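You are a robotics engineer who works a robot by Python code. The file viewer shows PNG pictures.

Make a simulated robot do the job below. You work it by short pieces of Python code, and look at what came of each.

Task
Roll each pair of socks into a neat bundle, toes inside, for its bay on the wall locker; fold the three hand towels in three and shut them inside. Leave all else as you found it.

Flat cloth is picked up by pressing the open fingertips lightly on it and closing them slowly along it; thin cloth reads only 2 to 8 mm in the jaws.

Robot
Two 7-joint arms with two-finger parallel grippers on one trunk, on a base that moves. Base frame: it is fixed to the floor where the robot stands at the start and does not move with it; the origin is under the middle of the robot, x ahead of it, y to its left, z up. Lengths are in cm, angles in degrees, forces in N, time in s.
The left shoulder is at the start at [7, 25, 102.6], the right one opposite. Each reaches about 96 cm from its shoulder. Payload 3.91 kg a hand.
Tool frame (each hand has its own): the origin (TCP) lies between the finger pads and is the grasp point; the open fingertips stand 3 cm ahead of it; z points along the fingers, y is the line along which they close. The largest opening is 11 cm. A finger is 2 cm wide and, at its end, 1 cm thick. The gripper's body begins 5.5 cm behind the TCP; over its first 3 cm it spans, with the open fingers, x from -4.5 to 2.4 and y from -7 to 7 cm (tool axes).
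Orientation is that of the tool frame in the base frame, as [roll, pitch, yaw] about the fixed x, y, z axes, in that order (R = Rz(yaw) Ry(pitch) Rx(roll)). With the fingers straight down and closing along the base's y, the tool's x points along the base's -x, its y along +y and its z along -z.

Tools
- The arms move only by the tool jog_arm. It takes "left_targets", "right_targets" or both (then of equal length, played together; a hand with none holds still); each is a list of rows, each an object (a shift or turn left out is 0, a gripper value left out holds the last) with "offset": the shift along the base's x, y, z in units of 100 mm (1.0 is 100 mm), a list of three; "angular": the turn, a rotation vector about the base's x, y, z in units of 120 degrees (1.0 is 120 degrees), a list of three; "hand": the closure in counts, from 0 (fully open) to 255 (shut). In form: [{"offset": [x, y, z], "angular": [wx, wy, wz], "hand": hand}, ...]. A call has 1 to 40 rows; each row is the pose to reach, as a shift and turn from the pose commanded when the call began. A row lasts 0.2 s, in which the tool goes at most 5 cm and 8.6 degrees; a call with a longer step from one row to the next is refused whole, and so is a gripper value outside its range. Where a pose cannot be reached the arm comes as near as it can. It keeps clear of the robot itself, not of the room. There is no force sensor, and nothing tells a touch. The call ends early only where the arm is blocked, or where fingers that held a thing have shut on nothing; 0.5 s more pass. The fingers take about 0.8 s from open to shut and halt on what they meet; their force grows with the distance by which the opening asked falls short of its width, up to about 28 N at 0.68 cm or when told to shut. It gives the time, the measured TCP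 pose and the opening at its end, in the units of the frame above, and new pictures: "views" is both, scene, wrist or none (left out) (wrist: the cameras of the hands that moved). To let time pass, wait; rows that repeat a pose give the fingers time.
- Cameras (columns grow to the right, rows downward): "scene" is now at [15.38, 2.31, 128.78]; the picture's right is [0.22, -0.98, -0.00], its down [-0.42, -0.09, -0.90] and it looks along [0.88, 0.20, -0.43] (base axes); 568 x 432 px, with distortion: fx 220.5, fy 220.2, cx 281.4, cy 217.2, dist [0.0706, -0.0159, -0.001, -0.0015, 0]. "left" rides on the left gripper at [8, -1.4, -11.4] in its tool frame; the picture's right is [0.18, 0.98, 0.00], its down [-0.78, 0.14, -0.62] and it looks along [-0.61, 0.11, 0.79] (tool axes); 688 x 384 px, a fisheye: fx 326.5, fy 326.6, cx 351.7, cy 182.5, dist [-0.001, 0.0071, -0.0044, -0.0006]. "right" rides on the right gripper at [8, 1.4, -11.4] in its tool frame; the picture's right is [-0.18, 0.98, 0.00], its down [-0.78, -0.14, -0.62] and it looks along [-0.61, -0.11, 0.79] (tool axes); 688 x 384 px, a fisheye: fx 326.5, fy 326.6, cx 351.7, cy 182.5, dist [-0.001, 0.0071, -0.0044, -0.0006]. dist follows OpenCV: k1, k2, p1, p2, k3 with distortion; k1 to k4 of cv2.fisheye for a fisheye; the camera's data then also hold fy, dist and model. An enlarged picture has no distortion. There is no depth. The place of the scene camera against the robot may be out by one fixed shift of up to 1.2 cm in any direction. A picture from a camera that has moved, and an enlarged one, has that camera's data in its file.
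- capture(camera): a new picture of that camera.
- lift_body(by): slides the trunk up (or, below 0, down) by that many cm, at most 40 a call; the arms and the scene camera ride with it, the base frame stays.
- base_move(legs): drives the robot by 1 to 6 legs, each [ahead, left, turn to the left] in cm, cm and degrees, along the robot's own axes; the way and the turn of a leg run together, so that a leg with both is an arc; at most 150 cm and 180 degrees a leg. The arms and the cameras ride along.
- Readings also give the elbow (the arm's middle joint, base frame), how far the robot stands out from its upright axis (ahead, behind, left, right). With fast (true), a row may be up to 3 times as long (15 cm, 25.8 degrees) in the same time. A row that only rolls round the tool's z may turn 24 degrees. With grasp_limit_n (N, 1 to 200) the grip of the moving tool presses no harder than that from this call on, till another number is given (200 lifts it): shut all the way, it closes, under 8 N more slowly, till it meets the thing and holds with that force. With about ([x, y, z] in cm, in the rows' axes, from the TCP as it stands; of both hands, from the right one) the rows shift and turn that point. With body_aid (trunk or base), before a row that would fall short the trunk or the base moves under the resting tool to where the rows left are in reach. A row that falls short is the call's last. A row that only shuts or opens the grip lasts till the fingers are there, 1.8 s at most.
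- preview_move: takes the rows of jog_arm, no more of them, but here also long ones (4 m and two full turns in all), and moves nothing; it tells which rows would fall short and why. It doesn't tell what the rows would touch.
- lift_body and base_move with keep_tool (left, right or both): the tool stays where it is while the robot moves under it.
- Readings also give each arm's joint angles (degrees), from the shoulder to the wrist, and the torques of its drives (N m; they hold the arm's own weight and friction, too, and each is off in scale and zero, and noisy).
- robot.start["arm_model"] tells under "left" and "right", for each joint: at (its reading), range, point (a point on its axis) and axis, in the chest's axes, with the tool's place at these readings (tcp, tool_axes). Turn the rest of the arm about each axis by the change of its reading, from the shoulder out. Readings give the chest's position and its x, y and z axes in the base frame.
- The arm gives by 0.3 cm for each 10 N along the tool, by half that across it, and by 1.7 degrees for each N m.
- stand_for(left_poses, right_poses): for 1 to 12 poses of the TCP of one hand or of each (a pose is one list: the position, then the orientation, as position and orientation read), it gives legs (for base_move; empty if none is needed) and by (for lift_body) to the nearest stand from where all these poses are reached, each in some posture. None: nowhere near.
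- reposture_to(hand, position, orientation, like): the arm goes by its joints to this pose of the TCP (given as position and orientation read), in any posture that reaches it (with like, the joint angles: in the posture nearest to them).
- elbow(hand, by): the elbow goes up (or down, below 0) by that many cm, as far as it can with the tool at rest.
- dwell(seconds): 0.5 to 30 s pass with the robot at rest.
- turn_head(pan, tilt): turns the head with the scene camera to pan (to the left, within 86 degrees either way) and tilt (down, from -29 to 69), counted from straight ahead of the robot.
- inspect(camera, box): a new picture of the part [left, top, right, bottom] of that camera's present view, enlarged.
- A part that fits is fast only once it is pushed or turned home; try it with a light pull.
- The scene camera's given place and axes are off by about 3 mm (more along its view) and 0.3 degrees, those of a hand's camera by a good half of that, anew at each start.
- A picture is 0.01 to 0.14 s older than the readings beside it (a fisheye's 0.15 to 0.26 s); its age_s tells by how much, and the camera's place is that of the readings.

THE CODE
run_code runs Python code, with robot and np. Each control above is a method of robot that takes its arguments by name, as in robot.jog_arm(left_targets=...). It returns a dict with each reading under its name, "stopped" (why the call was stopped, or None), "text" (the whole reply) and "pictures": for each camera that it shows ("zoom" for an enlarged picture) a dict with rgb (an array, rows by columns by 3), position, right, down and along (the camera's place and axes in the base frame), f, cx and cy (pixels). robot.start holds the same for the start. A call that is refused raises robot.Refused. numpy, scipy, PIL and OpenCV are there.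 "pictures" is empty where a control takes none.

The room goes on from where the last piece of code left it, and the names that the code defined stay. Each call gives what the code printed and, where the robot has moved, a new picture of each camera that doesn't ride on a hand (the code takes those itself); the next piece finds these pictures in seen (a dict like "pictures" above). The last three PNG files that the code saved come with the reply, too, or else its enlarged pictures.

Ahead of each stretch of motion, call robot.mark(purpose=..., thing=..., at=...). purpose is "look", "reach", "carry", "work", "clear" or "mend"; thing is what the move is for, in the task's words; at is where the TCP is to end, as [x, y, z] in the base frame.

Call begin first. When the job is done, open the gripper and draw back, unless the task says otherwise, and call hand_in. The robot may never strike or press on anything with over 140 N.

Request:
begin()

```text
The code runs in /workdir/runs/start0.
time_s: 0.0
left_position: [36.02, 22.01, 126.48]
left_orientation: [179.6, 0.0, 179.7]
left_width: 11.0
left_joint angles: [164.2, 42.1, -114.4, 102.2, -33.2, 108.5, -122.8]
left_joint torques: [8.96, -5.67, 4.41, -6.09, 0.13, -0.02, 0.0]
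left_elbow: [16.21, 50.5, 132.09]
right_position: [41.52, -8.66, 124.1]
right_orientation: [179.6, 0.2, 179.7]
right_width: 11.0
right_joint angles: [153.7, 26.0, -108.9, 94.6, -33.8, 98.7, -116.2]
right_joint torques: [14.04, -1.16, 5.78, -8.0, -0.08, -0.09, 0.05]
right_elbow: [23.9, -40.8, 135.29]
trunk travel left (down, up): [-46.1, 47.9]
robot x, y, heading: [-0.01, 0.39, 0.1]
stands out: [47.0, 29.0, 59.0, 48.0]
chest position: [0.27, 0.06, 102.9]
chest axes: [[1.0, -0.0001, -0.0026], [0.0001, 1.0, -0.0005], [0.0026, 0.0005, 1.0]]
head pan, tilt: [12.6, 25.2]
at 0 s; pictures: scene
```

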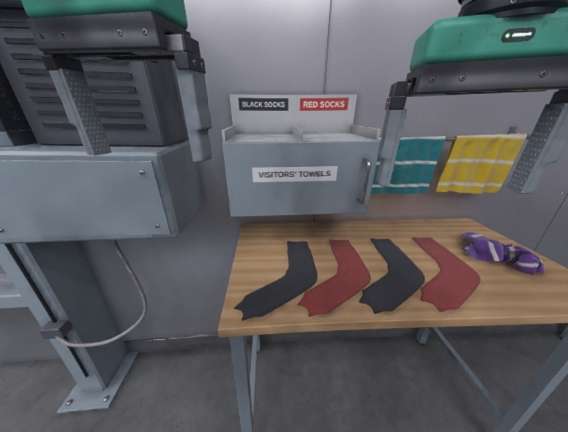

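```python
import json
s=robot.start
for k,v in s.items():
    if k not in('pictures','text'): print(k, v)
print(s['text'])
p=s['pictures']['scene']
print({k:v for k,v in p.items() if k!='rgb'})
r=robot.inspect(camera='scene',box=[210,80,400,224])
r=robot.inspect(camera='scene',box=[210,200,410,350])
r=robot.inspect(camera='scene',box=[360,110,568,340])
print(r['text'])
```

```text
stopped None
time_s 0.0
left_position [36.02, 22.01, 126.48]
left_orientation [179.6, 0.0, 179.7]
left_width 11.0
left_joint angles [164.2, 42.1, -114.4, 102.2, -33.2, 108.5, -122.8]
left_joint torques [8.96, -5.67, 4.41, -6.09, 0.13, -0.02, 0.0]
left_elbow [16.21, 50.5, 132.09]
right_position [41.52, -8.66, 124.1]
right_orientation [179.6, 0.2, 179.7]
right_width 11.0
right_joint angles [153.7, 26.0, -108.9, 94.6, -33.8, 98.7, -116.2]
right_joint torques [14.04, -1.16, 5.78, -8.0, -0.08, -0.09, 0.05]
right_elbow [23.9, -40.8, 135.29]
trunk travel left (down, up) [-46.1, 47.9]
robot x, y, heading [-0.01, 0.39, 0.1]
stands out [47.0, 29.0, 59.0, 48.0]
chest position [0.27, 0.06, 102.9]
chest axes [[1.0, -0.0001, -0.0026], [0.0001, 1.0, -0.0005], [0.0026, 0.0005, 1.0]]
head pan, tilt [12.6, 25.2]
arm_model {'left': {'at': [164.2, 42.12, -114.38, 102.24, -33.17, 108.51, -122.77], 'range': [[-66.0, 170.0], [-23.0, 147.0], [-147.0, 147.0], [2.0, 144.0], [-164.0, 164.0], [-115.0, 115.0], [-172.0, 172.0]], 'point': [[6.74, 17.39, -0.24], [6.74, 24.95, -0.24], [9.14, 32.99, 8.34], [15.87, 50.41, 29.3], [22.5, 41.93, 34.62], [35.26, 21.74, 42.52], [35.29, 21.78, 37.02]], 'axis': [[0.0, -1.0, -0.0005], [-0.9629, -0.0001, 0.2699], [-0.2002, -0.6703, -0.7146], [0.8024, 0.3064, -0.5122], [-0.5071, 0.8026, -0.3142], [0.8439, 0.5365, 0.0086], [-0.0054, -0.0075, 1.0]], 'slides': [False, False, False, False, False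, False, False], 'tcp': [35.36, 21.88, 23.52], 'tool_axes': [[-1.0, 0.0056, -0.0054], [0.0056, 1.0, 0.0076], [0.0054, 0.0075, -1.0]]}, 'right': {'at': [153.66, 25.96, -108.91, 94.62, -33.77, 98.72, -116.23], 'range': [[-66.0, 170.0], [-23.0, 147.0], [-147.0, 147.0], [2.0, 144.0], [-164.0, 164.0], [-115.0, 115.0], [-172.0, 172.0]], 'point': [[6.74, -17.49, -0.26], [6.74, -25.05, -0.26], [11.5, -30.31, 9.42], [23.56, -40.88, 32.46], [29.64, -31.16, 36.04], [40.71, -8.94, 40.14], [40.76, -8.89, 34.65]], 'axis': [[0.0, -1.0, -0.0005], [0.8973, 0.0002, -0.4414], [0.3968, -0.4381, 0.8066], [-0.7863, 0.2911, 0.545], [0.4401, 0.883, 0.1633], [-0.8947, 0.4467, -0.0042], [0.009, 0.0087, -0.9999]], 'slides': [False, False, False, False, False, False, False], 'tcp': [40.88, -8.78, 21.15], 'tool_axes': [[-0.9999, 0.0053, -0.009], [0.0052, 0.9999, 0.0088], [0.009, 0.0087, -0.9999]]}}
time_s: 0.0
left_position: [36.02, 22.01, 126.48]
left_orientation: [179.6, 0.0, 179.7]
left_width: 11.0
left_joint angles: [164.2, 42.1, -114.4, 102.2, -33.2, 108.5, -122.8]
left_joint torques: [8.96, -5.67, 4.41, -6.09, 0.13, -0.02, 0.0]
left_elbow: [16.21, 50.5, 132.09]
right_position: [41.52, -8.66, 124.1]
right_orientation: [179.6, 0.2, 179.7]
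right_width: 11.0
right_joint angles: [153.7, 26.0, -108.9, 94.6, -33.8, 98.7, -116.2]
right_joint torques: [14.04, -1.16, 5.78, -8.0, -0.08, -0.09, 0.05]
right_elbow: [23.9, -40.8, 135.29]
trunk travel left (down, up): [-46.1, 47.9]
robot x, y, heading: [-0.01, 0.39, 0.1]
stands out: [47.0, 29.0, 59.0, 48.0]
chest position: [0.27, 0.06, 102.9]
chest axes: [[1.0, -0.0001, -0.0026], [0.0001, 1.0, -0.0005], [0.0026, 0.0005, 1.0]]
head pan, tilt: [12.6, 25.2]
{'position': array([ 15.38,   2.31, 128.78]), 'right': array([ 2.177e-01, -9.760e-01, -1.000e-04]), 'down': array([-0.4177, -0.0931, -0.9038]), 'along': array([ 0.8821,  0.1968, -0.428 ]), 'f': 220.5, 'cx': 281.4, 'cy': 217.2, 'fy': 220.2, 'dist': array([ 0.0706, -0.0159, -0.001 , -0.0015,  0.    ]), 'model': 'radial', 'age_s': 0.019}
1.93 times; it has an f, cx and cy of its own
at 0 s; pictures: 002_zoom.png, 003_zoom.png, 004_zoom.png
```

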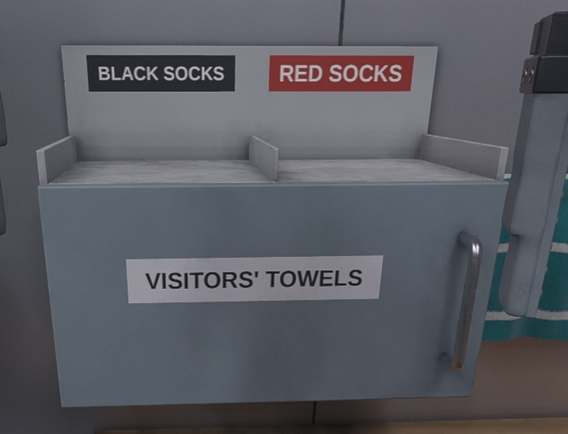

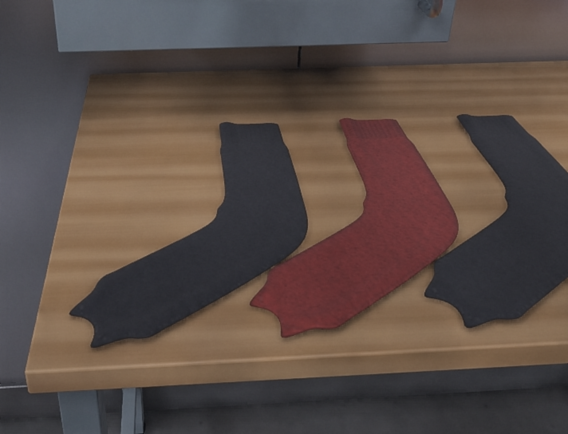

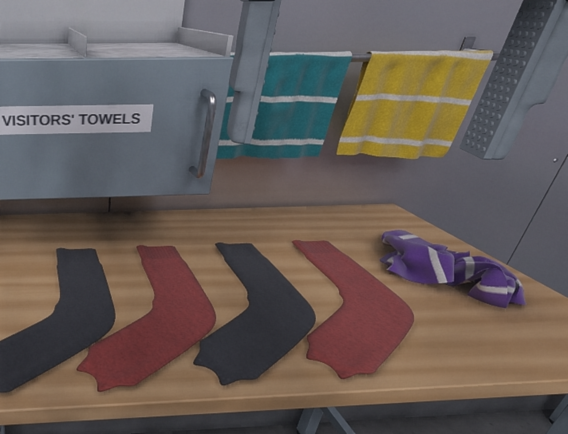

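```python
import cv2, numpy as np
from PIL import Image
from scipy.spatial.transform import Rotation as Rot
def ray(p,uv):
    uv=np.array(uv,float).reshape(-1,1,2)
    K=np.array([[p['f'],0,p['cx']],[0,p.get('fy',p['f']),p['cy']],[0,0,1]],float)
    m=p.get('model',None); d=p.get('dist',None)
    if d is None or m is None: n=(uv.reshape(-1,2)-[p['cx'],p['cy']])/[K[0,0],K[1,1]]
    elif 'fish' in m: n=cv2.fisheye.undistortPoints(uv,K,np.array(d,float)).reshape(-1,2)
    else: n=cv2.undistortPointsIter(uv,K,np.array(d,float),None,None,(3,100,1e-9)).reshape(-1,2)
    D=n[:,:1]*np.array(p['right'])+n[:,1:]*np.array(p['down'])+np.array(p['along'])
    return D/np.linalg.norm(D,axis=1,keepdims=True)
def onplane(p,uv,val,ax=2):
    D=ray(p,uv); o=np.array(p['position'],float)
    t=(val-o[ax])/D[:,ax]
    return o+D*t[:,None]
def proj(p,P):
    P=np.array(P,float).reshape(-1,3)-np.array(p['position'])
    c=np.stack([P@np.array(p['right']),P@np.array(p['down']),P@np.array(p['along'])],1)
    K=np.array([[p['f'],0,p['cx']],[0,p.get('fy',p['f']),p['cy']],[0,0,1]],float)
    m=p.get('model',None); d=p.get('dist',None)
    if d is None or m is None: return c[:,:2]/c[:,2:]*[K[0,0],K[1,1]]+[p['cx'],p['cy']]
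    if 'fish' in m: return cv2.fisheye.projectPoints(c.reshape(-1,1,3),np.zeros(3),np.zeros(3),K,np.array(d,float))[0].reshape(-1,2)
    return cv2.projectPoints(c,np.zeros(3),np.zeros(3),K,np.array(d,float))[0].reshape(-1,2)
def tri(obs):
    A=np.zeros((3,3));b=np.zeros(3);L=[]
    for p,uv in obs:
        d=ray(p,[uv])[0];o=np.array(p['position'],float);M=np.eye(3)-np.outer(d,d);A+=M;b+=M@o;L.append((M,o))
    X=np.linalg.solve(A,b)
    return X,[round(float(np.linalg.norm(M@(X-o))),2) for M,o in L]
def save(p,name,scale=1):
    im=p['rgb'] if isinstance(p,dict) else p
    im=np.asarray(im).astype(np.uint8)
    if scale!=1: im=cv2.resize(im,None,fx=scale,fy=scale,interpolation=cv2.INTER_CUBIC)
    Image.fromarray(im).save(name)
def meta(p): return {k:(np.round(v,3).tolist() if isinstance(v,np.ndarray) else v) for k,v in p.items() if k!='rgb'}
np.set_printoptions(precision=2,suppress=True,linewidth=160)
S0=robot.start['pictures']['scene']
L0=robot.capture(camera='left')['pictures']['left']; R0=robot.capture(camera='right')['pictures']['right']
print(meta(L0));print(meta(R0))
save(L0,'l0.png',1.5);save(R0,'r0.png',1.5);save(S0,'s0.png',2)
```

```text
{'position': [28.0, 20.56, 137.77], 'right': [-0.172, 0.985, 0.007], 'down': [0.776, 0.131, 0.617], 'along': [0.607, 0.112, -0.787], 'f': 326.5, 'cx': 351.7, 'cy': 182.5, 'fy': 326.6, 'dist': [-0.001, 0.007, -0.004, -0.001], 'model': 'fisheye', 'age_s': 0.202}
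{'position': [33.64, -7.41, 135.54], 'right': [0.184, 0.983, 0.009], 'down': [0.772, -0.15, 0.618], 'along': [0.609, -0.107, -0.786], 'f': 326.5, 'cx': 351.7, 'cy': 182.5, 'fy': 326.6, 'dist': [-0.001, 0.007, -0.004, -0.001], 'model': 'fisheye', 'age_s': 0.205}
at 0 s; pictures: l0.png, r0.png, s0.png
```

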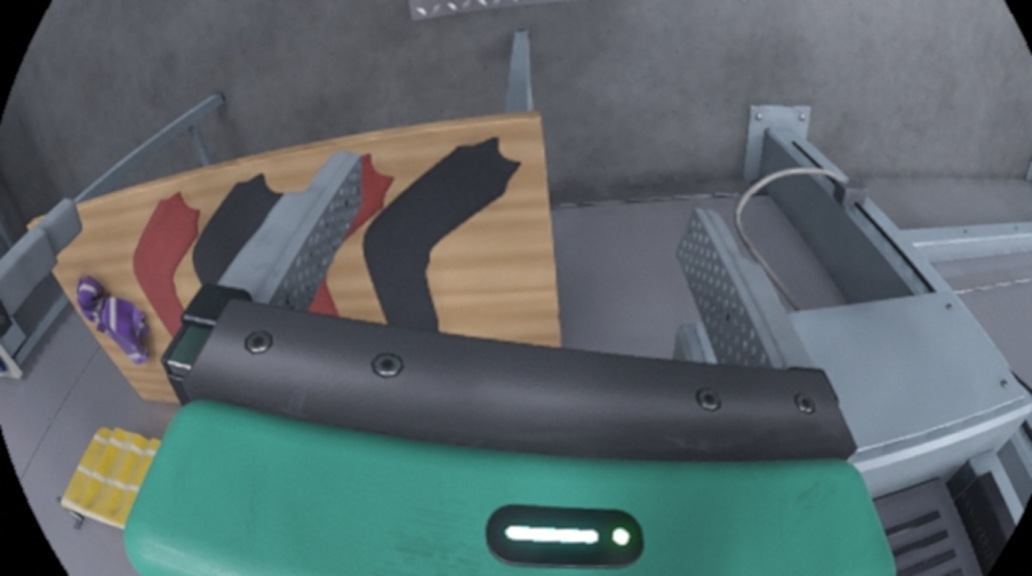

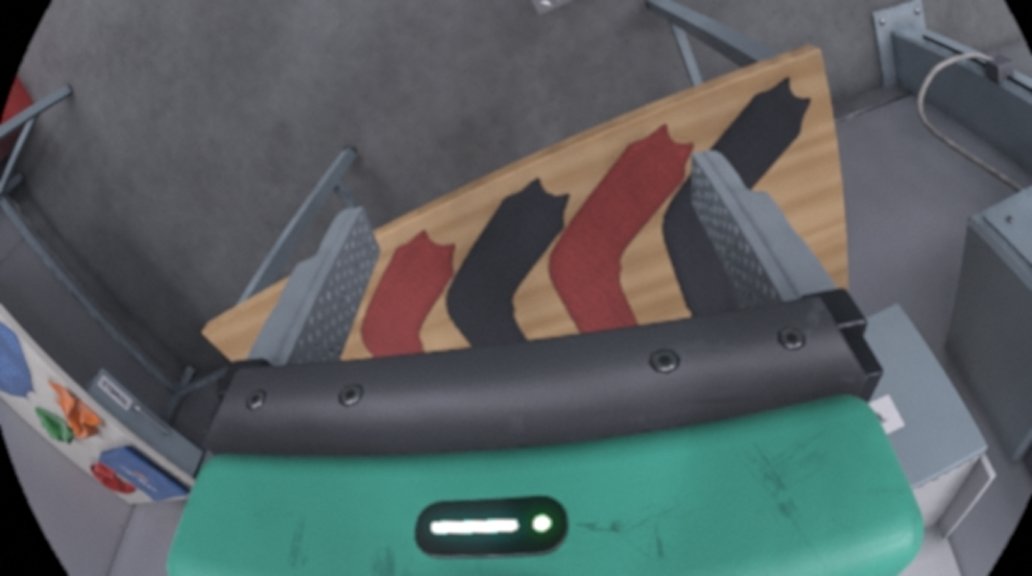

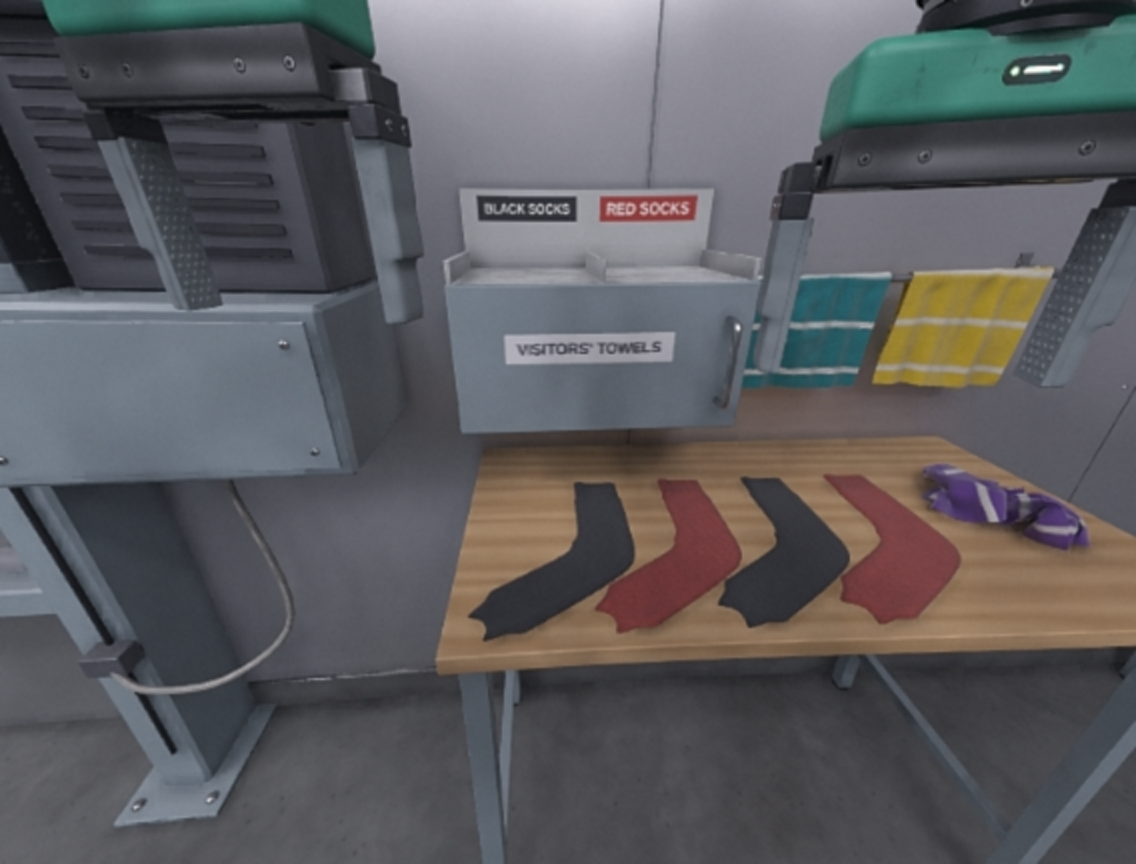

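```python
def h(u,v,s): return [(u+.5)/s-.5,(v+.5)/s-.5]
pts={'corner':[(S0,h(437,657,2)),(L0,h(541,114,1.5)),(R0,h(821,49,1.5))],
'b1a':[(S0,h(470,616,2)),(L0,h(521,164,1.5)),(R0,h(810,98,1.5))],
'b1b':[(S0,h(484,640,2)),(L0,h(497,138,1.5)),(R0,h(788,78,1.5))],
'r1a':[(S0,h(596,608,2)),(L0,h(392,177,1.5)),(R0,h(694,144,1.5))],
'r1b':[(S0,h(618,632,2)),(L0,h(367,154,1.5)),(R0,h(665,125,1.5))],
'b2b':[(S0,h(750,627,2)),(L0,h(262,174,1.5)),(R0,h(538,178,1.5))],
'r2b':[(S0,h(881,623,2)),(L0,h(179,192,1.5)),(R0,h(423,230,1.5))],
'yelTR':[(S0,h(1054,268,2)),(L0,h(62,503,1.5))],
'yelBR':[(S0,h(998,384,2)),(L0,h(100,430,1.5))],
}
for k,o in pts.items(): print(k,*tri(o))
```

```text
corner [47.55 25.44 82.55] [0.78, 0.79, 0.48]
b1a [54.18 24.24 82.35] [0.77, 0.5, 0.4]
b1b [51.26 20.93 82.31] [0.6, 0.45, 0.45]
r1a [58.35  8.2  82.95] [0.72, 0.64, 0.49]
r1b [55.56  4.85 82.66] [0.56, 0.55, 0.46]
b2b [ 60.2  -11.01  82.42] [0.78, 0.64, 0.43]
r2b [ 64.64 -26.91  82.45] [0.77, 0.73, 0.35]
yelTR [118.69 -62.56 119.39] [0.78, 0.78]
yelBR [121.29 -64.04  97.58] [0.48, 0.48]
at 0 s; pictures: none, as the robot has not moved
```

```python
ZT=82.3
def topdown(p,z,xr,yr,res=0.15,fr=None):
    xs=np.arange(xr[1],xr[0],-res); ys=np.arange(yr[1],yr[0],-res)
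    X,Y=np.meshgrid(xs,ys,indexing='ij')
    P=np.stack([X.ravel(),Y.ravel(),np.full(X.size,z)],1)
    if fr is not None: P=fr(P)
    uv=proj(p,P).reshape(X.shape+(2,)).astype(np.float32)
    im=cv2.remap(np.ascontiguousarray(p['rgb']),uv[...,0],uv[...,1],cv2.INTER_CUBIC)
    return im
def grid(im,xr,yr,res,step=10):
    im=im.copy(); ov=im.copy()
    for x in np.arange(np.ceil(xr[0]/step)*step,xr[1],step):
        r=int(round((xr[1]-x)/res)); cv2.line(ov,(0,r),(im.shape[1],r),(255,255,255),1); cv2.putText(im,'%g'%x,(2,r-2),0,0.45,(255,255,0),1);cv2.putText(ov,'%g'%x,(2,r-2),0,0.45,(255,255,0),1)
    for y in np.arange(np.ceil(yr[0]/step)*step,yr[1],step):
        c=int(round((yr[1]-y)/res)); cv2.line(ov,(c,0),(c,im.shape[0]),(255,255,255),1); cv2.putText(im,'%g'%y,(c+2,12),0,0.45,(255,255,0),1);cv2.putText(ov,'%g'%y,(c+2,12),0,0.45,(255,255,0),1)
    return cv2.addWeighted(im,0.7,ov,0.3,0)
xr=(40,135);yr=(-90,40)
save(grid(topdown(S0,ZT,xr,yr,0.12),xr,yr,0.12),'td.png')
for k,uv in {'FL':(437,657),'BL':(484,447),'BR':(940,437),'F2':(1130,636),'R2':(1130,538)}.items(): print(k,onplane(S0,[h(*uv,2)],ZT))
```

```text
FL [[48.04 24.85 82.3 ]]
BL [[100.75  40.21  82.3 ]]
BR [[129.13 -62.95  82.3 ]]
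F2 [[ 70.38 -55.76  82.3 ]]
R2 [[ 93.31 -71.88  82.3 ]]
at 0 s; pictures: td.png
```

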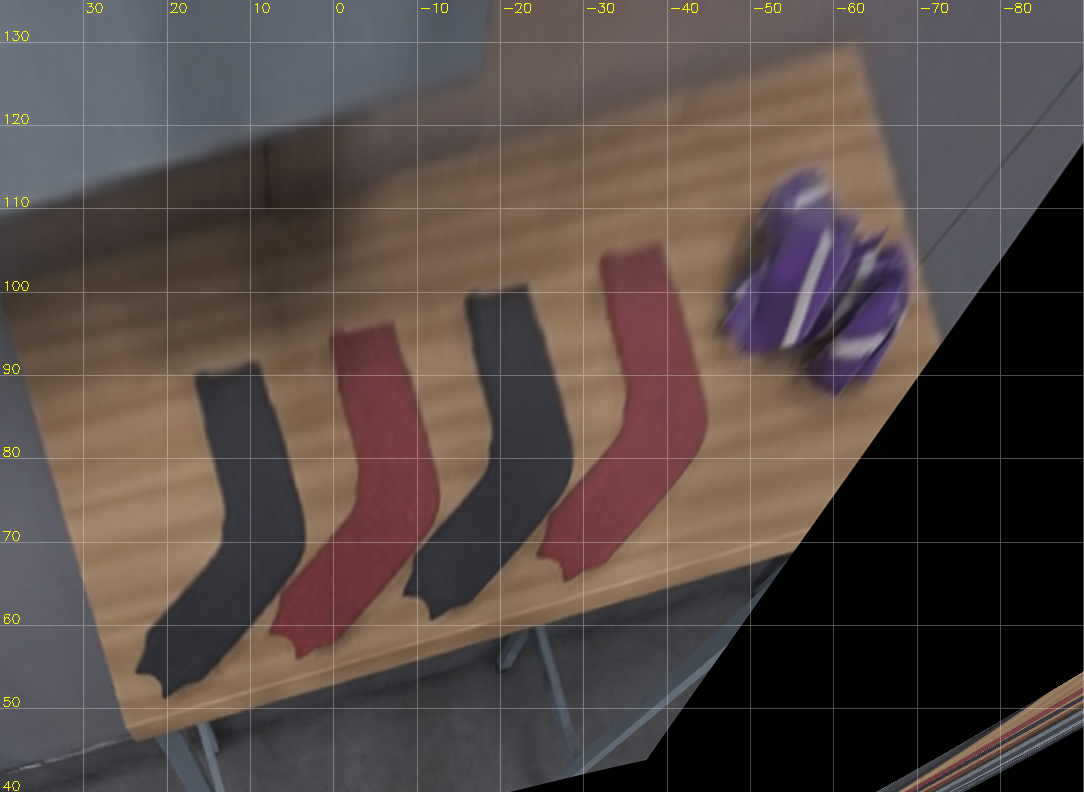

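```python
robot.mark(purpose='look',thing='table and room',at=[41.5,-8.7,124.1])
r=robot.turn_head(pan=-25,tilt=42)
S1=r['pictures']['scene'];print(meta(S1)); save(S1,'s1.png',2)
```

```text
{'position': [13.72, -3.83, 125.91], 'right': [-0.421, -0.907, 0.002], 'down': [-0.609, 0.281, -0.742], 'along': [0.673, -0.313, -0.67], 'f': 220.5, 'cx': 281.4, 'cy': 217.2, 'fy': 220.2, 'dist': [0.071, -0.016, -0.001, -0.002, 0.0], 'model': 'radial', 'age_s': 0.02}
at 1 s; pictures: scene, s1.png
```

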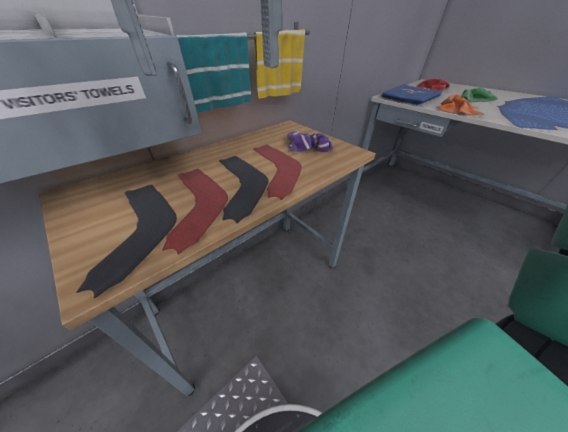

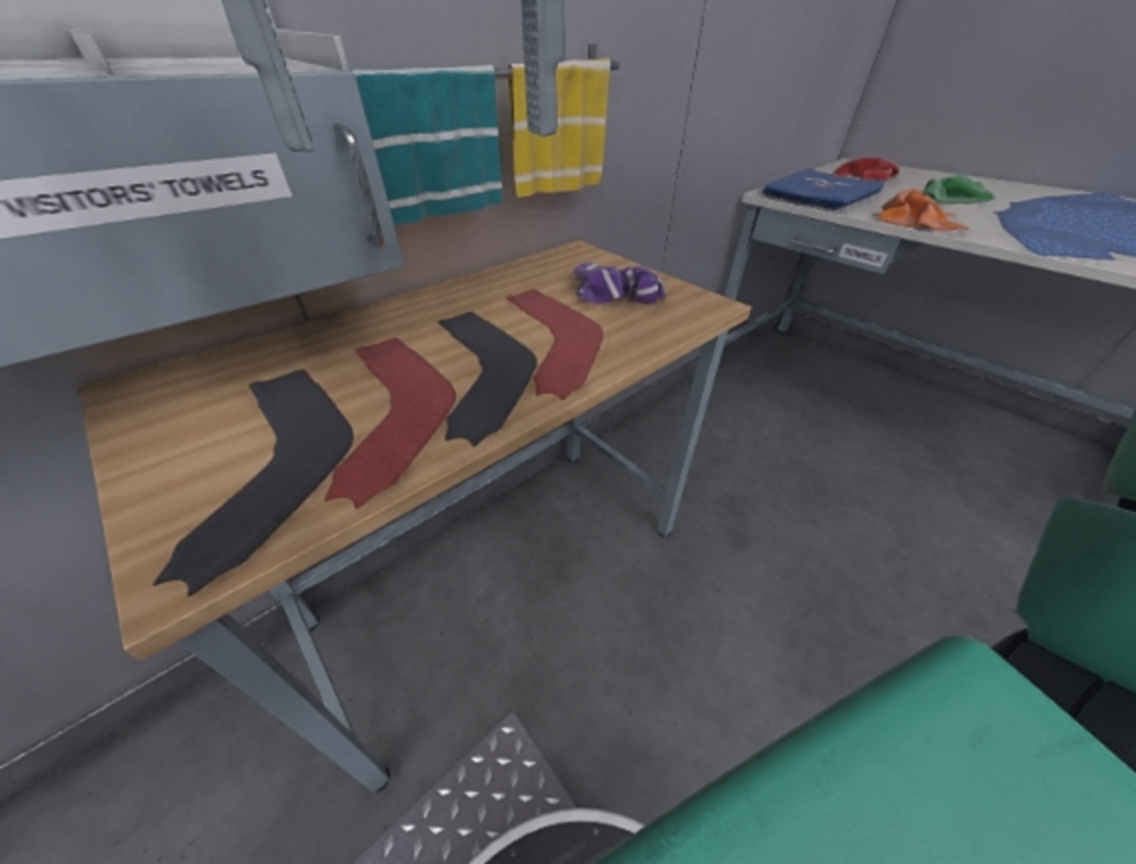

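```python
Z1=robot.inspect(camera='scene',box=[160,10,330,140])['pictures']['zoom']
Z2=robot.inspect(camera='scene',box=[360,50,568,180])['pictures']['zoom']
Z3=robot.inspect(camera='scene',box=[260,100,360,176])['pictures']['zoom']
for k,uv in {'FL':(124,647),'BL':(80,388),'BR':(579,241),'FR':(751,308)}.items(): print(k,onplane(S1,[h(*uv,2)],ZT))
print(onplane(S1,[h(513,713,2)],20),onplane(S1,[h(513,713,2)],30))
```

```text
FL [[47.86 24.93 82.3 ]]
BL [[98.82 39.52 82.3 ]]
BR [[129.21 -62.37  82.3 ]]
FR [[ 77.17 -77.18  82.3 ]]
[[46.   -7.52 20.  ]] [[42.96 -7.17 30.  ]]
at 1 s; pictures: 009_zoom.png, 010_zoom.png, 011_zoom.png
```

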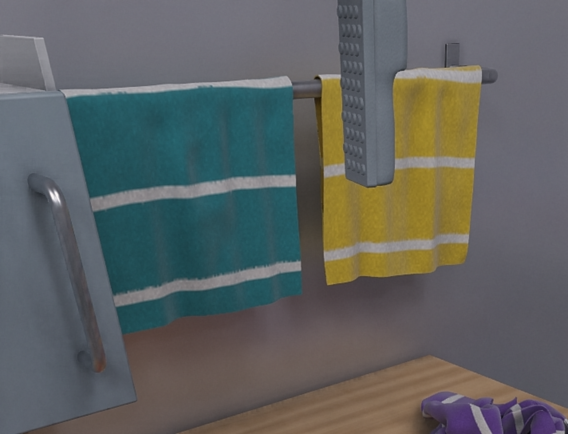

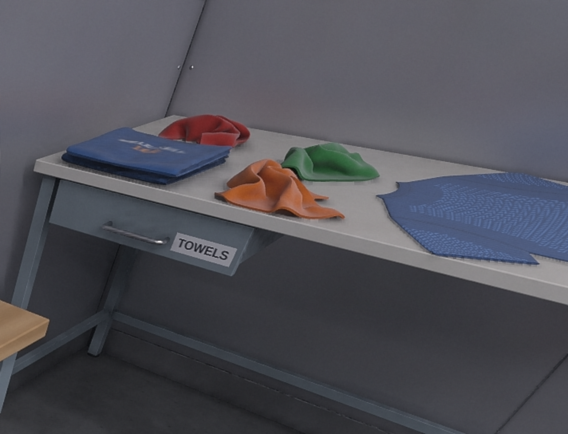

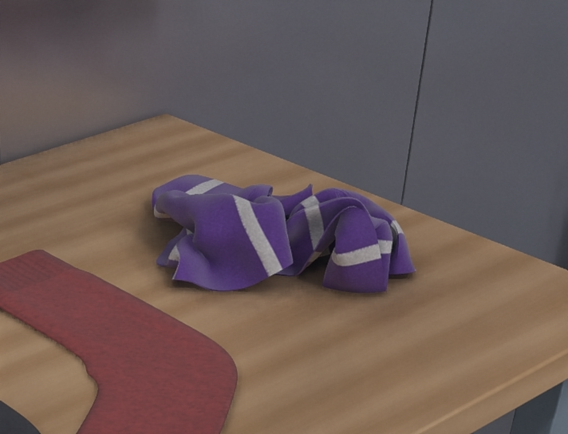

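```python
TH=np.radians(16.0); O=np.array([47.8,25.1,0.])
RT=np.array([[np.cos(TH),-np.sin(TH),0],[np.sin(TH),np.cos(TH),0],[0,0,1]])
def T2B(P): return np.array(P,float)@RT.T+O
def B2T(P): return (np.array(P,float)-O)@RT
X,e=tri([(S1,h(513,713,2)),(L0,h(412,19,1.5)),(R0,h(540,12,1.5))]);print('base corner',X,e)
X,e=tri([(S0,h(736,425,2)),(S1,h(401,266,2))]);print('door BR',B2T(X),e)
X,e=tri([(S0,h(758,281,2)),(S1,h(354,72,2))]);print('door TR',B2T(X),e)
X,e=tri([(S0,h(447,287,2)),(R0,h(985,448,1.5))]);print('door TL',B2T(X),e)
X,e=tri([(S0,h(461,433,2)),(R0,h(897,307,1.5))]);print('door BL',B2T(X),e)
X,e=tri([(S0,h(998,384,2)),(L0,h(100,430,1.5)),(S1,h(601,184,2))]);print('yel BR',B2T(X),e)
X,e=tri([(S0,h(1054,268,2)),(L0,h(62,503,1.5)),(S1,h(610,60,2))]);print('yel TR',B2T(X),e)
print('robot',B2T([0,0,0]))
xr=(-5,60);yr=(-112,8)
save(grid(topdown(S0,ZT,xr,yr,0.11,T2B),xr,yr,0.11),'td.png')
AM=robot.start['arm_model']
def fk(side,q,full=False):
    m=AM[side];R=np.eye(3);t=np.zeros(3);P=[];A=[]
    for i in range(7):
        a=np.array(m['axis'][i]);a=a/np.linalg.norm(a);p=np.array(m['point'][i])
        P.append(R@p+t);A.append(R@a)
        Ri=Rot.from_rotvec(a*np.radians(q[i]-m['at'][i])).as_matrix()
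        t=R@(p-Ri@p)+t;R=R@Ri
    tcp=R@np.array(m['tcp'])+t;Rt=R@np.array(m['tool_axes']).T
    return (tcp,Rt,np.array(P),np.array(A)) if full else (tcp,Rt)
for sd in('left','right'):
    t,R,P,A=fk(sd,[0]*7,True);print(sd,t);print(R);print(P);print(A)
```

```text
base corner [52.09 -7.09 -0.51] [1.16, 0.39, 0.82]
door BR [ 22.95 -42.93 100.83] [0.23, 0.23]
door TR [ 33.52 -47.37 120.59] [0.03, 0.03]
door TL [ 29.64  -0.33 120.99] [0.39, 0.39]
door BL [31.11  0.43 97.5 ] [0.45, 0.45]
yel BR [  45.99 -105.82   97.63] [0.48, 0.49, 0.02]
yel TR [  44.23 -104.34  119.51] [0.56, 1.0, 0.45]
robot [-52.87 -10.95   0.  ]
left [  6.98  24.98 -96.23]
[[-1. -0.  0.]
 [-0.  1.  0.]
 [-0.  0. -1.]]
[[  6.74  17.39  -0.24]
 [  6.74  24.95  -0.23]
 [  6.77  24.95 -12.23]
 [  8.84  24.96 -40.23]
 [  6.87  24.97 -52.07]
 [  6.93  24.98 -77.23]
 [  6.95  24.98 -82.73]]
[[ 0. -1. -0.]
 [ 1.  0.  0.]
 [-0. -0.  1.]
 [ 0. -1. -0.]
 [-0. -0.  1.]
 [ 0. -1. -0.]
 [-0. -0.  1.]]
right [  6.99 -25.   -96.26]
[[-1. -0.  0.]
 [-0.  1.  0.]
 [-0.  0. -1.]]
[[  6.74 -17.49  -0.26]
 [  6.74 -25.05  -0.27]
 [  6.78 -25.05 -12.27]
 [  8.85 -25.03 -40.26]
 [  6.87 -25.02 -52.11]
 [  6.95 -25.01 -77.27]
 [  6.96 -25.   -82.76]]
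[[ 0. -1. -0.]
 [-1. -0. -0.]
 [ 0.  0. -1.]
 [-0. -1. -0.]
 [ 0.  0. -1.]
 [ 0. -1. -0.]
 [ 0.  0. -1.]]
at 1 s; pictures: td.png
```

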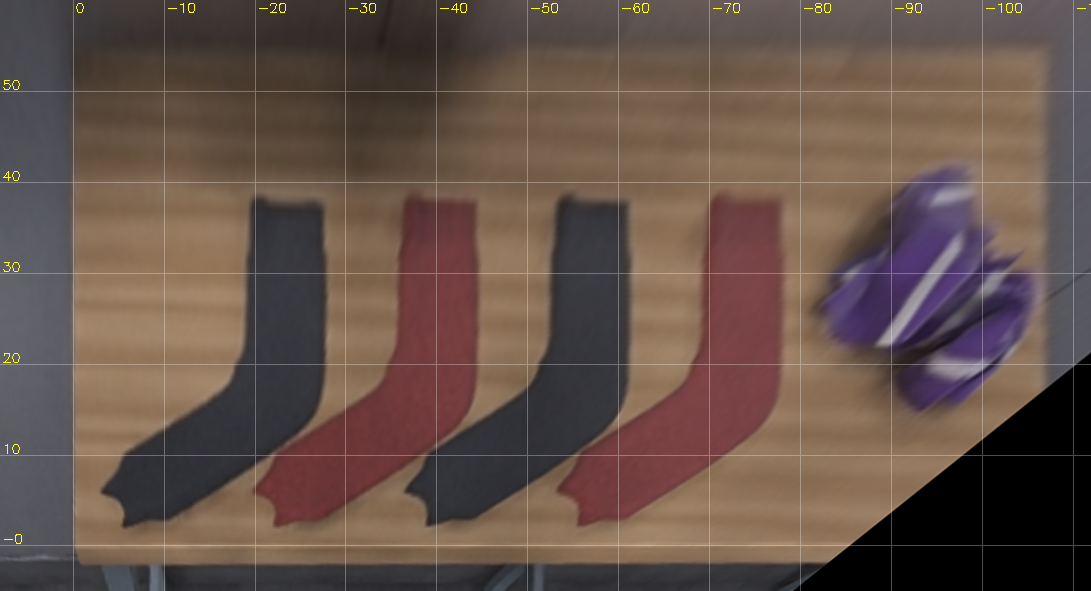

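```python
robot.mark(purpose='reach',thing='socks (stand square to the table)',at=[70,-21,124])
r=robot.base_move(legs=[[24,-28.4,15.9]])
print(r['text']); S2=r['pictures']['scene']
r=robot.turn_head(pan=0,tilt=32); S3=r['pictures']['scene']; ST=r
print('robot in T',B2T(list(r['robot x, y, heading'][:2])+[0]))
save(S2,'s2.png',2);save(S3,'s3.png',2)
```

```text
time_s: 4.2
left_position: [56.26, 5.8, 126.52]
left_orientation: [179.5, -0.1, -164.6]
left_width: 11.0
left_joint angles: [164.3, 43.5, -114.6, 102.3, -33.6, 109.1, -123.3]
left_joint torques: [9.38, -5.55, 4.45, -5.8, 0.22, 0.08, 0.02]
left_elbow: [28.99, 28.8, 131.6]
right_position: [69.81, -22.2, 124.01]
right_orientation: [179.4, 0.1, -164.6]
right_width: 11.0
right_joint angles: [153.6, 24.4, -108.7, 93.6, -33.4, 98.9, -115.9]
right_joint torques: [15.38, -1.43, 6.27, -7.82, 0.04, -0.07, 0.1]
right_elbow: [61.4, -56.6, 135.7]
trunk travel left (down, up): [-46.1, 47.9]
robot x, y, heading: [27.21, -24.85, 16.0]
stands out: [47.0, 29.0, 58.0, 49.0]
chest position: [27.96, -25.71, 102.75]
chest axes: [[0.9628, 0.2703, -0.0031], [-0.2703, 0.9627, 0.0098], [0.0057, -0.0086, 0.9999]]
head pan, tilt: [-24.9, 42.0]
robot in T [-33.57 -42.34   0.  ]
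at 5 s; pictures: scene, s2.png, s3.png
```

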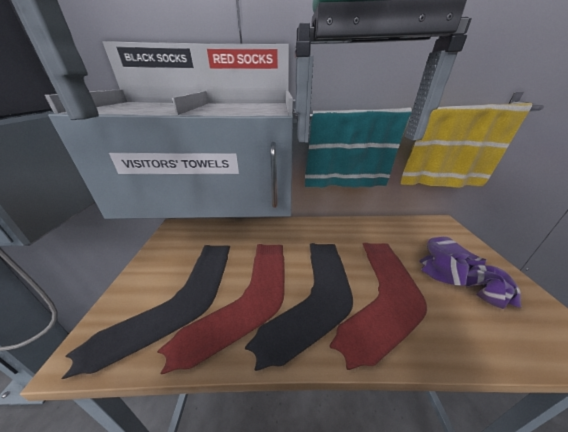

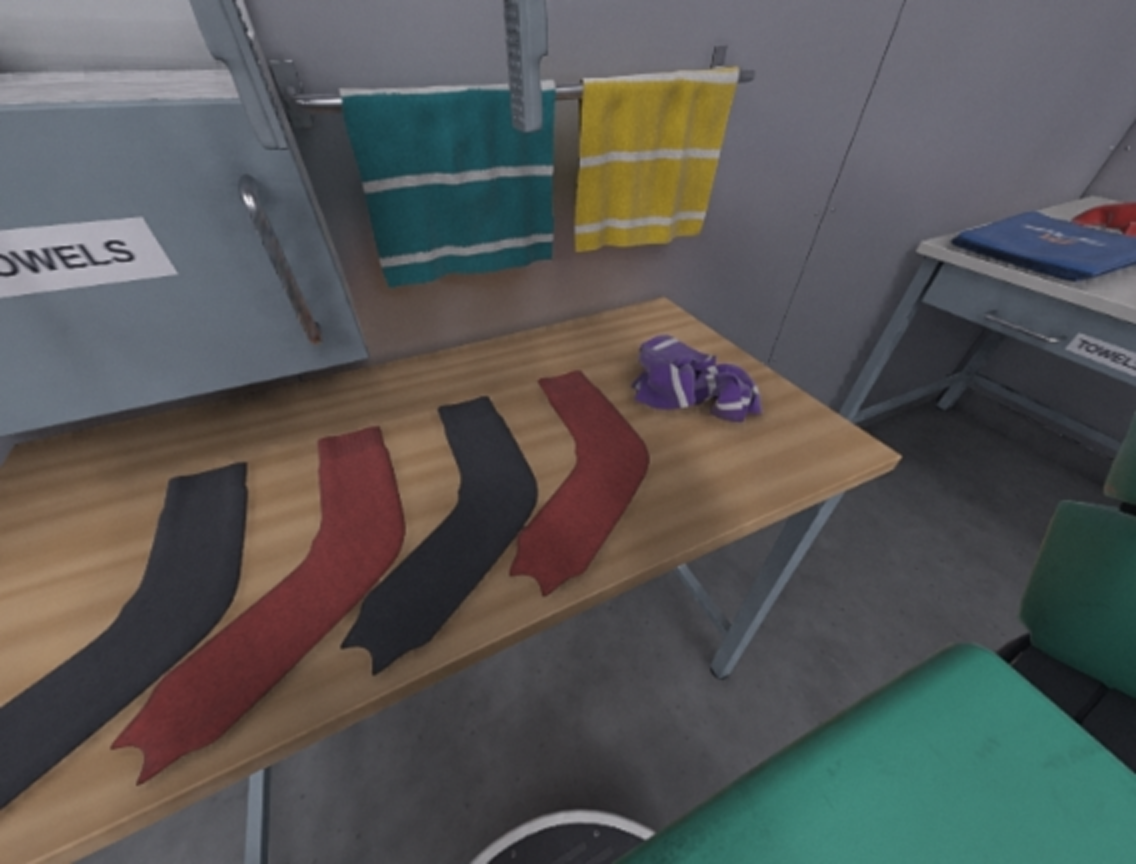

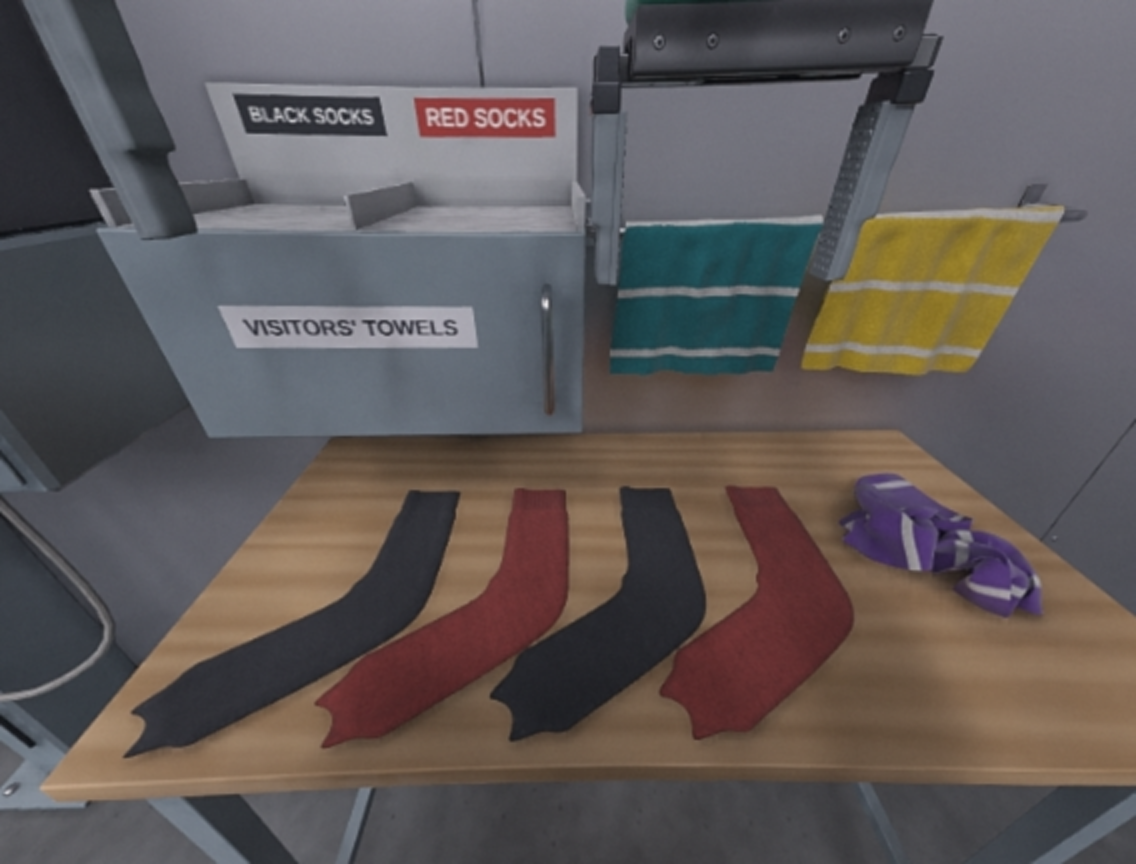

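```python
def T(name,obs):
    X,e=tri(obs);print(name,B2T(X),e);return B2T(X)
T('door BR',[(S0,h(736,425,2)),(S3,h(582,432,2)),(S2,h(367,358,2))])
T('door TR',[(S0,h(758,281,2)),(S3,h(586,234,2))])
T('door TL',[(S0,h(447,287,2)),(S3,h(98,229,2))])
T('door BL',[(S0,h(461,433,2)),(S3,h(209,437,2))])
T('board TL',[(S0,h(460,188,2)),(S3,h(206,82,2))])
T('board TR',[(S0,h(714,188,2)),(S3,h(577,87,2))])
T('div front top',[(S0,h(606,262,2)),(S3,h(346,195,2))])
T('div back top',[(S0,h(585,252,2)),(S3,h(412,182,2))])
T('div back bot',[(S0,h(585,267,2)),(S3,h(415,205,2))])
T('handle top',[(S0,h(737,323,2)),(S3,h(546,296,2))])
T('handle bot',[(S0,h(725,406,2)),(S3,h(549,412,2))])
T('teal TR',[(S0,h(891,273,2)),(S3,h(823,216,2))])
T('teal BR',[(S0,h(854,385,2)),(S3,h(773,371,2))])
T('yel TL',[(S0,h(914,272,2)),(S3,h(874,215,2))])
T('yel BL',[(S0,h(873,382,2)),(S3,h(802,367,2))])
T('yel BR',[(S0,h(998,384,2)),(S3,h(972,371,2))])
T('yel TR',[(S0,h(1054,268,2)),(S3,h(1064,207,2))])
T('FL',[(S0,h(437,657,2)),(S3,h(40,788,2))])
T('BR',[(S0,h(940,437,2)),(S3,h(899,431,2))])
T('b1a',[(S0,h(470,616,2)),(S3,h(131,712,2))])
T('b1b',[(S0,h(484,640,2)),(S3,h(124,757,2))])
T('r1a',[(S0,h(596,608,2)),(S3,h(315,703,2))])
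T('r1b',[(S0,h(618,632,2)),(S3,h(322,748,2))])
T('b2b',[(S0,h(750,627,2)),(S3,h(510,741,2))])
T('r2b',[(S0,h(881,623,2)),(S3,h(696,739,2))])
T('r2cuffR',[(S0,h(862,475,2)),(S3,h(777,487,2))])
xr=(-5,60);yr=(-112,8)
save(grid(topdown(S3,ZT,xr,yr,0.11,T2B),xr,yr,0.11),'td.png')
L1=robot.capture(camera='left')['pictures']['left']; R1=robot.capture(camera='right')['pictures']['right']
save(L1,'l1.png',1.5);save(R1,'r1.png',1.5)
```

```text
door BR [ 28.67 -45.88  98.43] [0.02, 0.13, 0.12]
door TR [ 31.07 -46.19 120.72] [0.12, 0.12]
door TL [ 29.49  -0.52 120.73] [0.08, 0.08]
door BL [29.87 -0.04 97.63] [0.04, 0.04]
board TL [ 54.24  -0.23 134.01] [0.05, 0.05]
board TR [ 54.32 -45.94 134.07] [0.08, 0.08]
div front top [ 30.95 -23.25 123.86] [0.06, 0.06]
div back top [ 55.29 -22.75 123.85] [0.02, 0.02]
div back bot [ 54.72 -22.75 121.15] [0.05, 0.05]
handle top [ 26.59 -42.1  115.7 ] [0.02, 0.02]
handle bot [ 25.63 -42.06 103.12] [0.01, 0.01]
teal TR [ 45.8  -77.15 119.88] [0.02, 0.02]
teal BR [ 43.88 -75.37  99.47] [0.03, 0.03]
yel TL [ 56.74 -90.26 118.61] [0.13, 0.13]
yel BL [ 45.75 -80.5   99.26] [0.03, 0.03]
yel BR [  44.67 -104.7    98.48] [0.02, 0.02]
yel TR [  44.31 -104.69  120.02] [0.0, 0.0]
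FL [-0.18 -0.45 82.57] [0.11, 0.11]
BR [  51.82 -104.78   83.46] [0.11, 0.11]
b1a [ 5.22 -3.51 83.04] [0.0, 0.0]
b1b [ 1.68 -5.65 82.76] [0.01, 0.01]
r1a [  5.33 -19.88  83.08] [0.06, 0.06]
r1b [  1.69 -22.16  82.82] [0.06, 0.06]
b2b [  1.57 -38.65  83.05] [0.01, 0.01]
r2b [  1.64 -55.14  83.02] [0.01, 0.01]
r2cuffR [ 36.87 -77.12  82.89] [0.05, 0.05]
at 5 s; pictures: td.png, l1.png, r1.png
```

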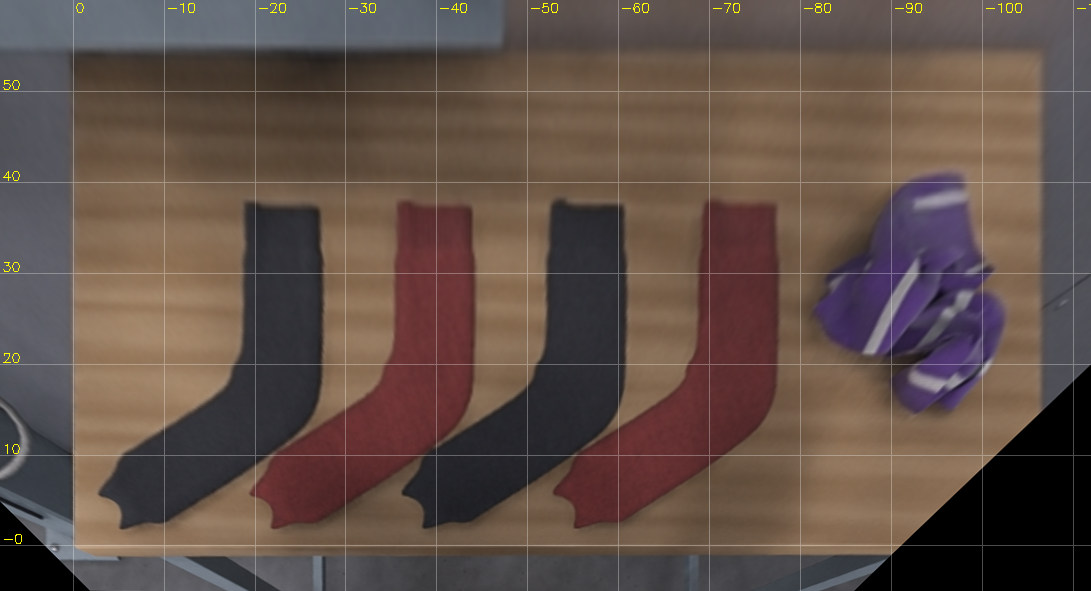

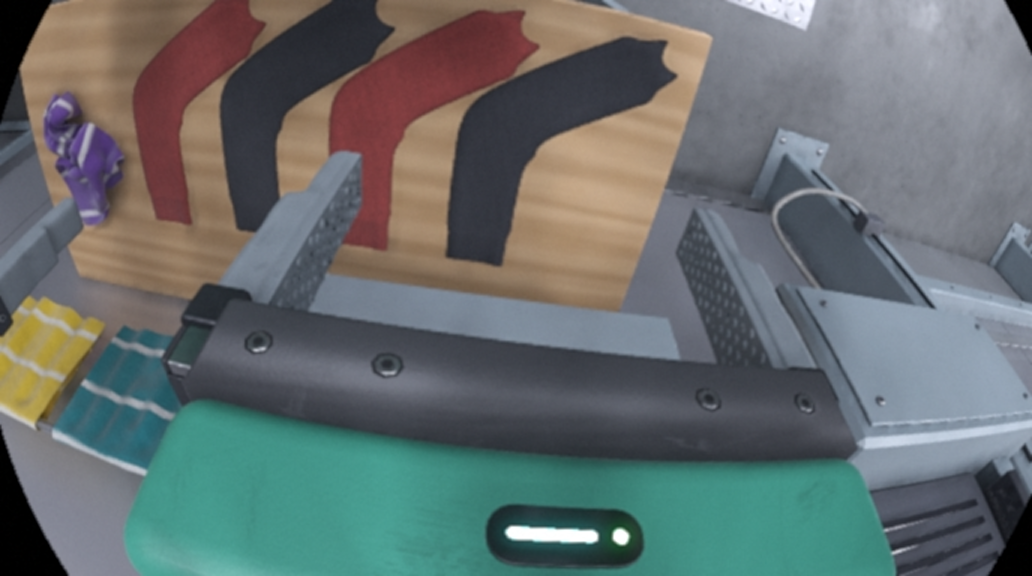

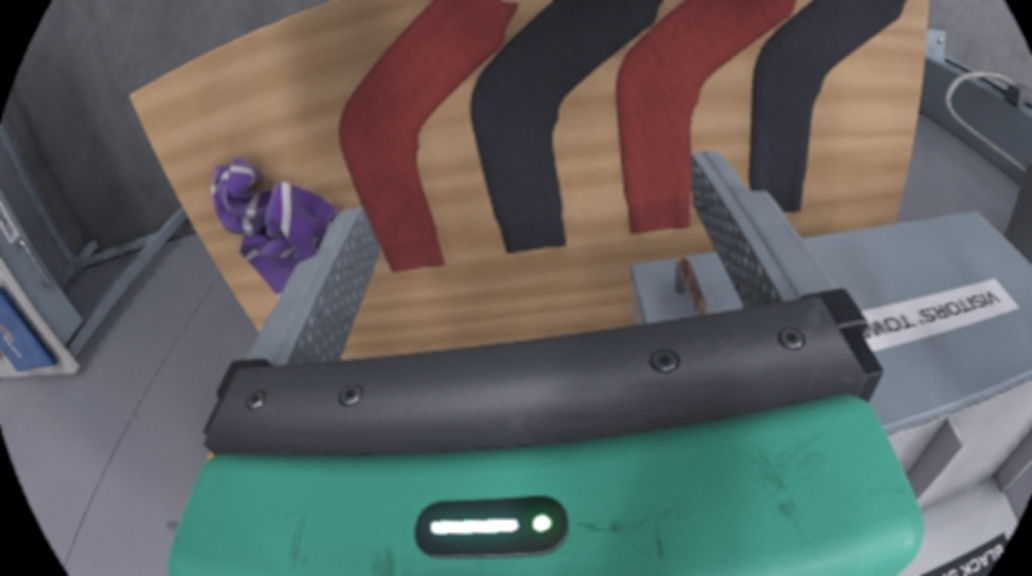

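```python
from scipy.optimize import least_squares
obs={
'FL':[(S0,h(437,657,2)),(S3,h(40,788,2)),(L0,h(541,114,1.5)),(R0,h(821,49,1.5)),(L1,h(711,36,1.5))],
'b1a':[(S0,h(470,616,2)),(S3,h(131,712,2)),(L0,h(521,164,1.5)),(R0,h(810,98,1.5)),(L1,h(677,75,1.5))],
'b1b':[(S0,h(484,640,2)),(S3,h(124,757,2)),(L0,h(497,138,1.5)),(R0,h(788,78,1.5)),(L1,h(667,41,1.5))],
'r1a':[(S0,h(596,608,2)),(S3,h(315,703,2)),(L0,h(392,177,1.5)),(R0,h(694,144,1.5)),(L1,h(539,46,1.5))],
'r1b':[(S0,h(618,632,2)),(S3,h(322,748,2)),(L0,h(367,154,1.5)),(R0,h(665,125,1.5)),(L1,h(524,11,1.5))],
'r2cR':[(S0,h(862,475,2)),(S3,h(777,487,2)),(L1,h(158,219,1.5)),(R1,h(393,271,1.5))],
'r2cL':[(S0,h(824,476,2)),(S3,h(726,486,2)),(L1,h(191,224,1.5)),(R1,h(444,265,1.5))],
'r1cR':[(S0,h(696,480,2)),(S3,h(565,490,2)),(R1,h(632,233,1.5))],
'r1cL':[(S0,h(659,480,2)),(S3,h(515,489,2)),(L1,h(387,250,1.5)),(R1,h(690,227,1.5))],
'b1cR':[(S0,h(613,484,2)),(S3,h(460,492,2)),(L1,h(447,257,1.5))],
'b1cL':[(S0,h(575,482,2)),(S3,h(409,491,2)),(L1,h(501,266,1.5)),(R1,h(800,211,1.5))],
'doorBR':[(S0,h(736,425,2)),(S3,h(582,432,2)),(R1,h(632,265,1.5))],
'doorBL':[(S0,h(461,433,2)),(S3,h(209,437,2)),(R1,h(978,212,1.5)),(L1,h(669,318,1.5)),(R0,h(897,307,1.5))],
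}
def shifted(p,s):
    if p.get('model')=='fisheye': return p
    q=dict(p); q['position']=np.array(p['position'])+s[0]*np.array(p['right'])+s[1]*np.array(p['down'])+s[2]*np.array(p['along']); return q
def res(s):
    out=[]
    for k,o in obs.items():
        o2=[(shifted(p,s),uv) for p,uv in o]; X,_=tri(o2)
        for p,uv in o2: out+=list(proj(p,X)[0]-uv)
    return np.array(out)
sol=least_squares(res,[0,0,0]);print(sol.x,np.sqrt(np.mean(sol.fun**2)),np.sqrt(np.mean(res([0,0,0])**2)))
for k,o in obs.items():
    T(k,[(shifted(p,sol.x),uv) for p,uv in o])
    w=[(p,uv) for p,uv in o if p.get('model')=='fisheye']
    if len(w)>1: T('    wrist only',w)
```

```text
[-1.04  0.05  0.23] 1.1452888270242156 1.8415742943495679
FL [-0.09  0.67 82.37] [0.26, 0.12, 0.62, 0.45, 0.23]
    wrist only [-0.09  0.8  82.1 ] [0.48, 0.56, 0.23]
b1a [ 5.59 -2.33 82.72] [0.13, 0.11, 0.24, 0.33, 0.15]
    wrist only [ 5.66 -2.26 82.62] [0.19, 0.32, 0.2]
b1b [ 1.91 -4.67 82.68] [0.04, 0.09, 0.22, 0.46, 0.14]
    wrist only [ 1.92 -4.7  82.78] [0.27, 0.42, 0.16]
r1a [  5.48 -18.8   82.94] [0.12, 0.09, 0.45, 0.44, 0.1]
    wrist only [  5.47 -18.77  82.89] [0.41, 0.47, 0.07]
r1b [  1.79 -21.18  82.82] [0.12, 0.06, 0.38, 0.48, 0.16]
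    wrist only [  1.77 -21.2   82.84] [0.38, 0.48, 0.17]
r2cR [ 36.18 -75.4   83.1 ] [0.24, 0.34, 0.75, 0.25]
    wrist only [ 37.44 -76.63  80.98] [0.33, 0.33]
r2cL [ 36.33 -67.96  83.22] [0.06, 0.23, 0.64, 0.39]
    wrist only [ 36.99 -68.59  82.05] [0.46, 0.46]
r1cR [ 36.83 -42.82  82.72] [0.1, 0.1, 0.04]
r1cL [ 36.35 -35.05  83.31] [0.17, 0.09, 0.5, 0.46]
    wrist only [ 36.81 -35.    82.65] [0.45, 0.45]
b1cR [ 36.2  -26.25  82.83] [0.15, 0.15, 0.17]
b1cL [ 36.5  -18.62  83.27] [0.13, 0.18, 0.38, 0.41]
    wrist only [ 36.74 -18.57  82.95] [0.38, 0.38]
doorBR [ 29.92 -45.18  97.82] [0.15, 0.21, 0.15]
doorBL [30.05  0.74 97.84] [0.33, 0.36, 0.47, 0.54, 0.8]
    wrist only [29.33 -0.07 98.82] [0.38, 0.68, 0.31]
at 5 s; pictures: none, as the robot has not moved
```

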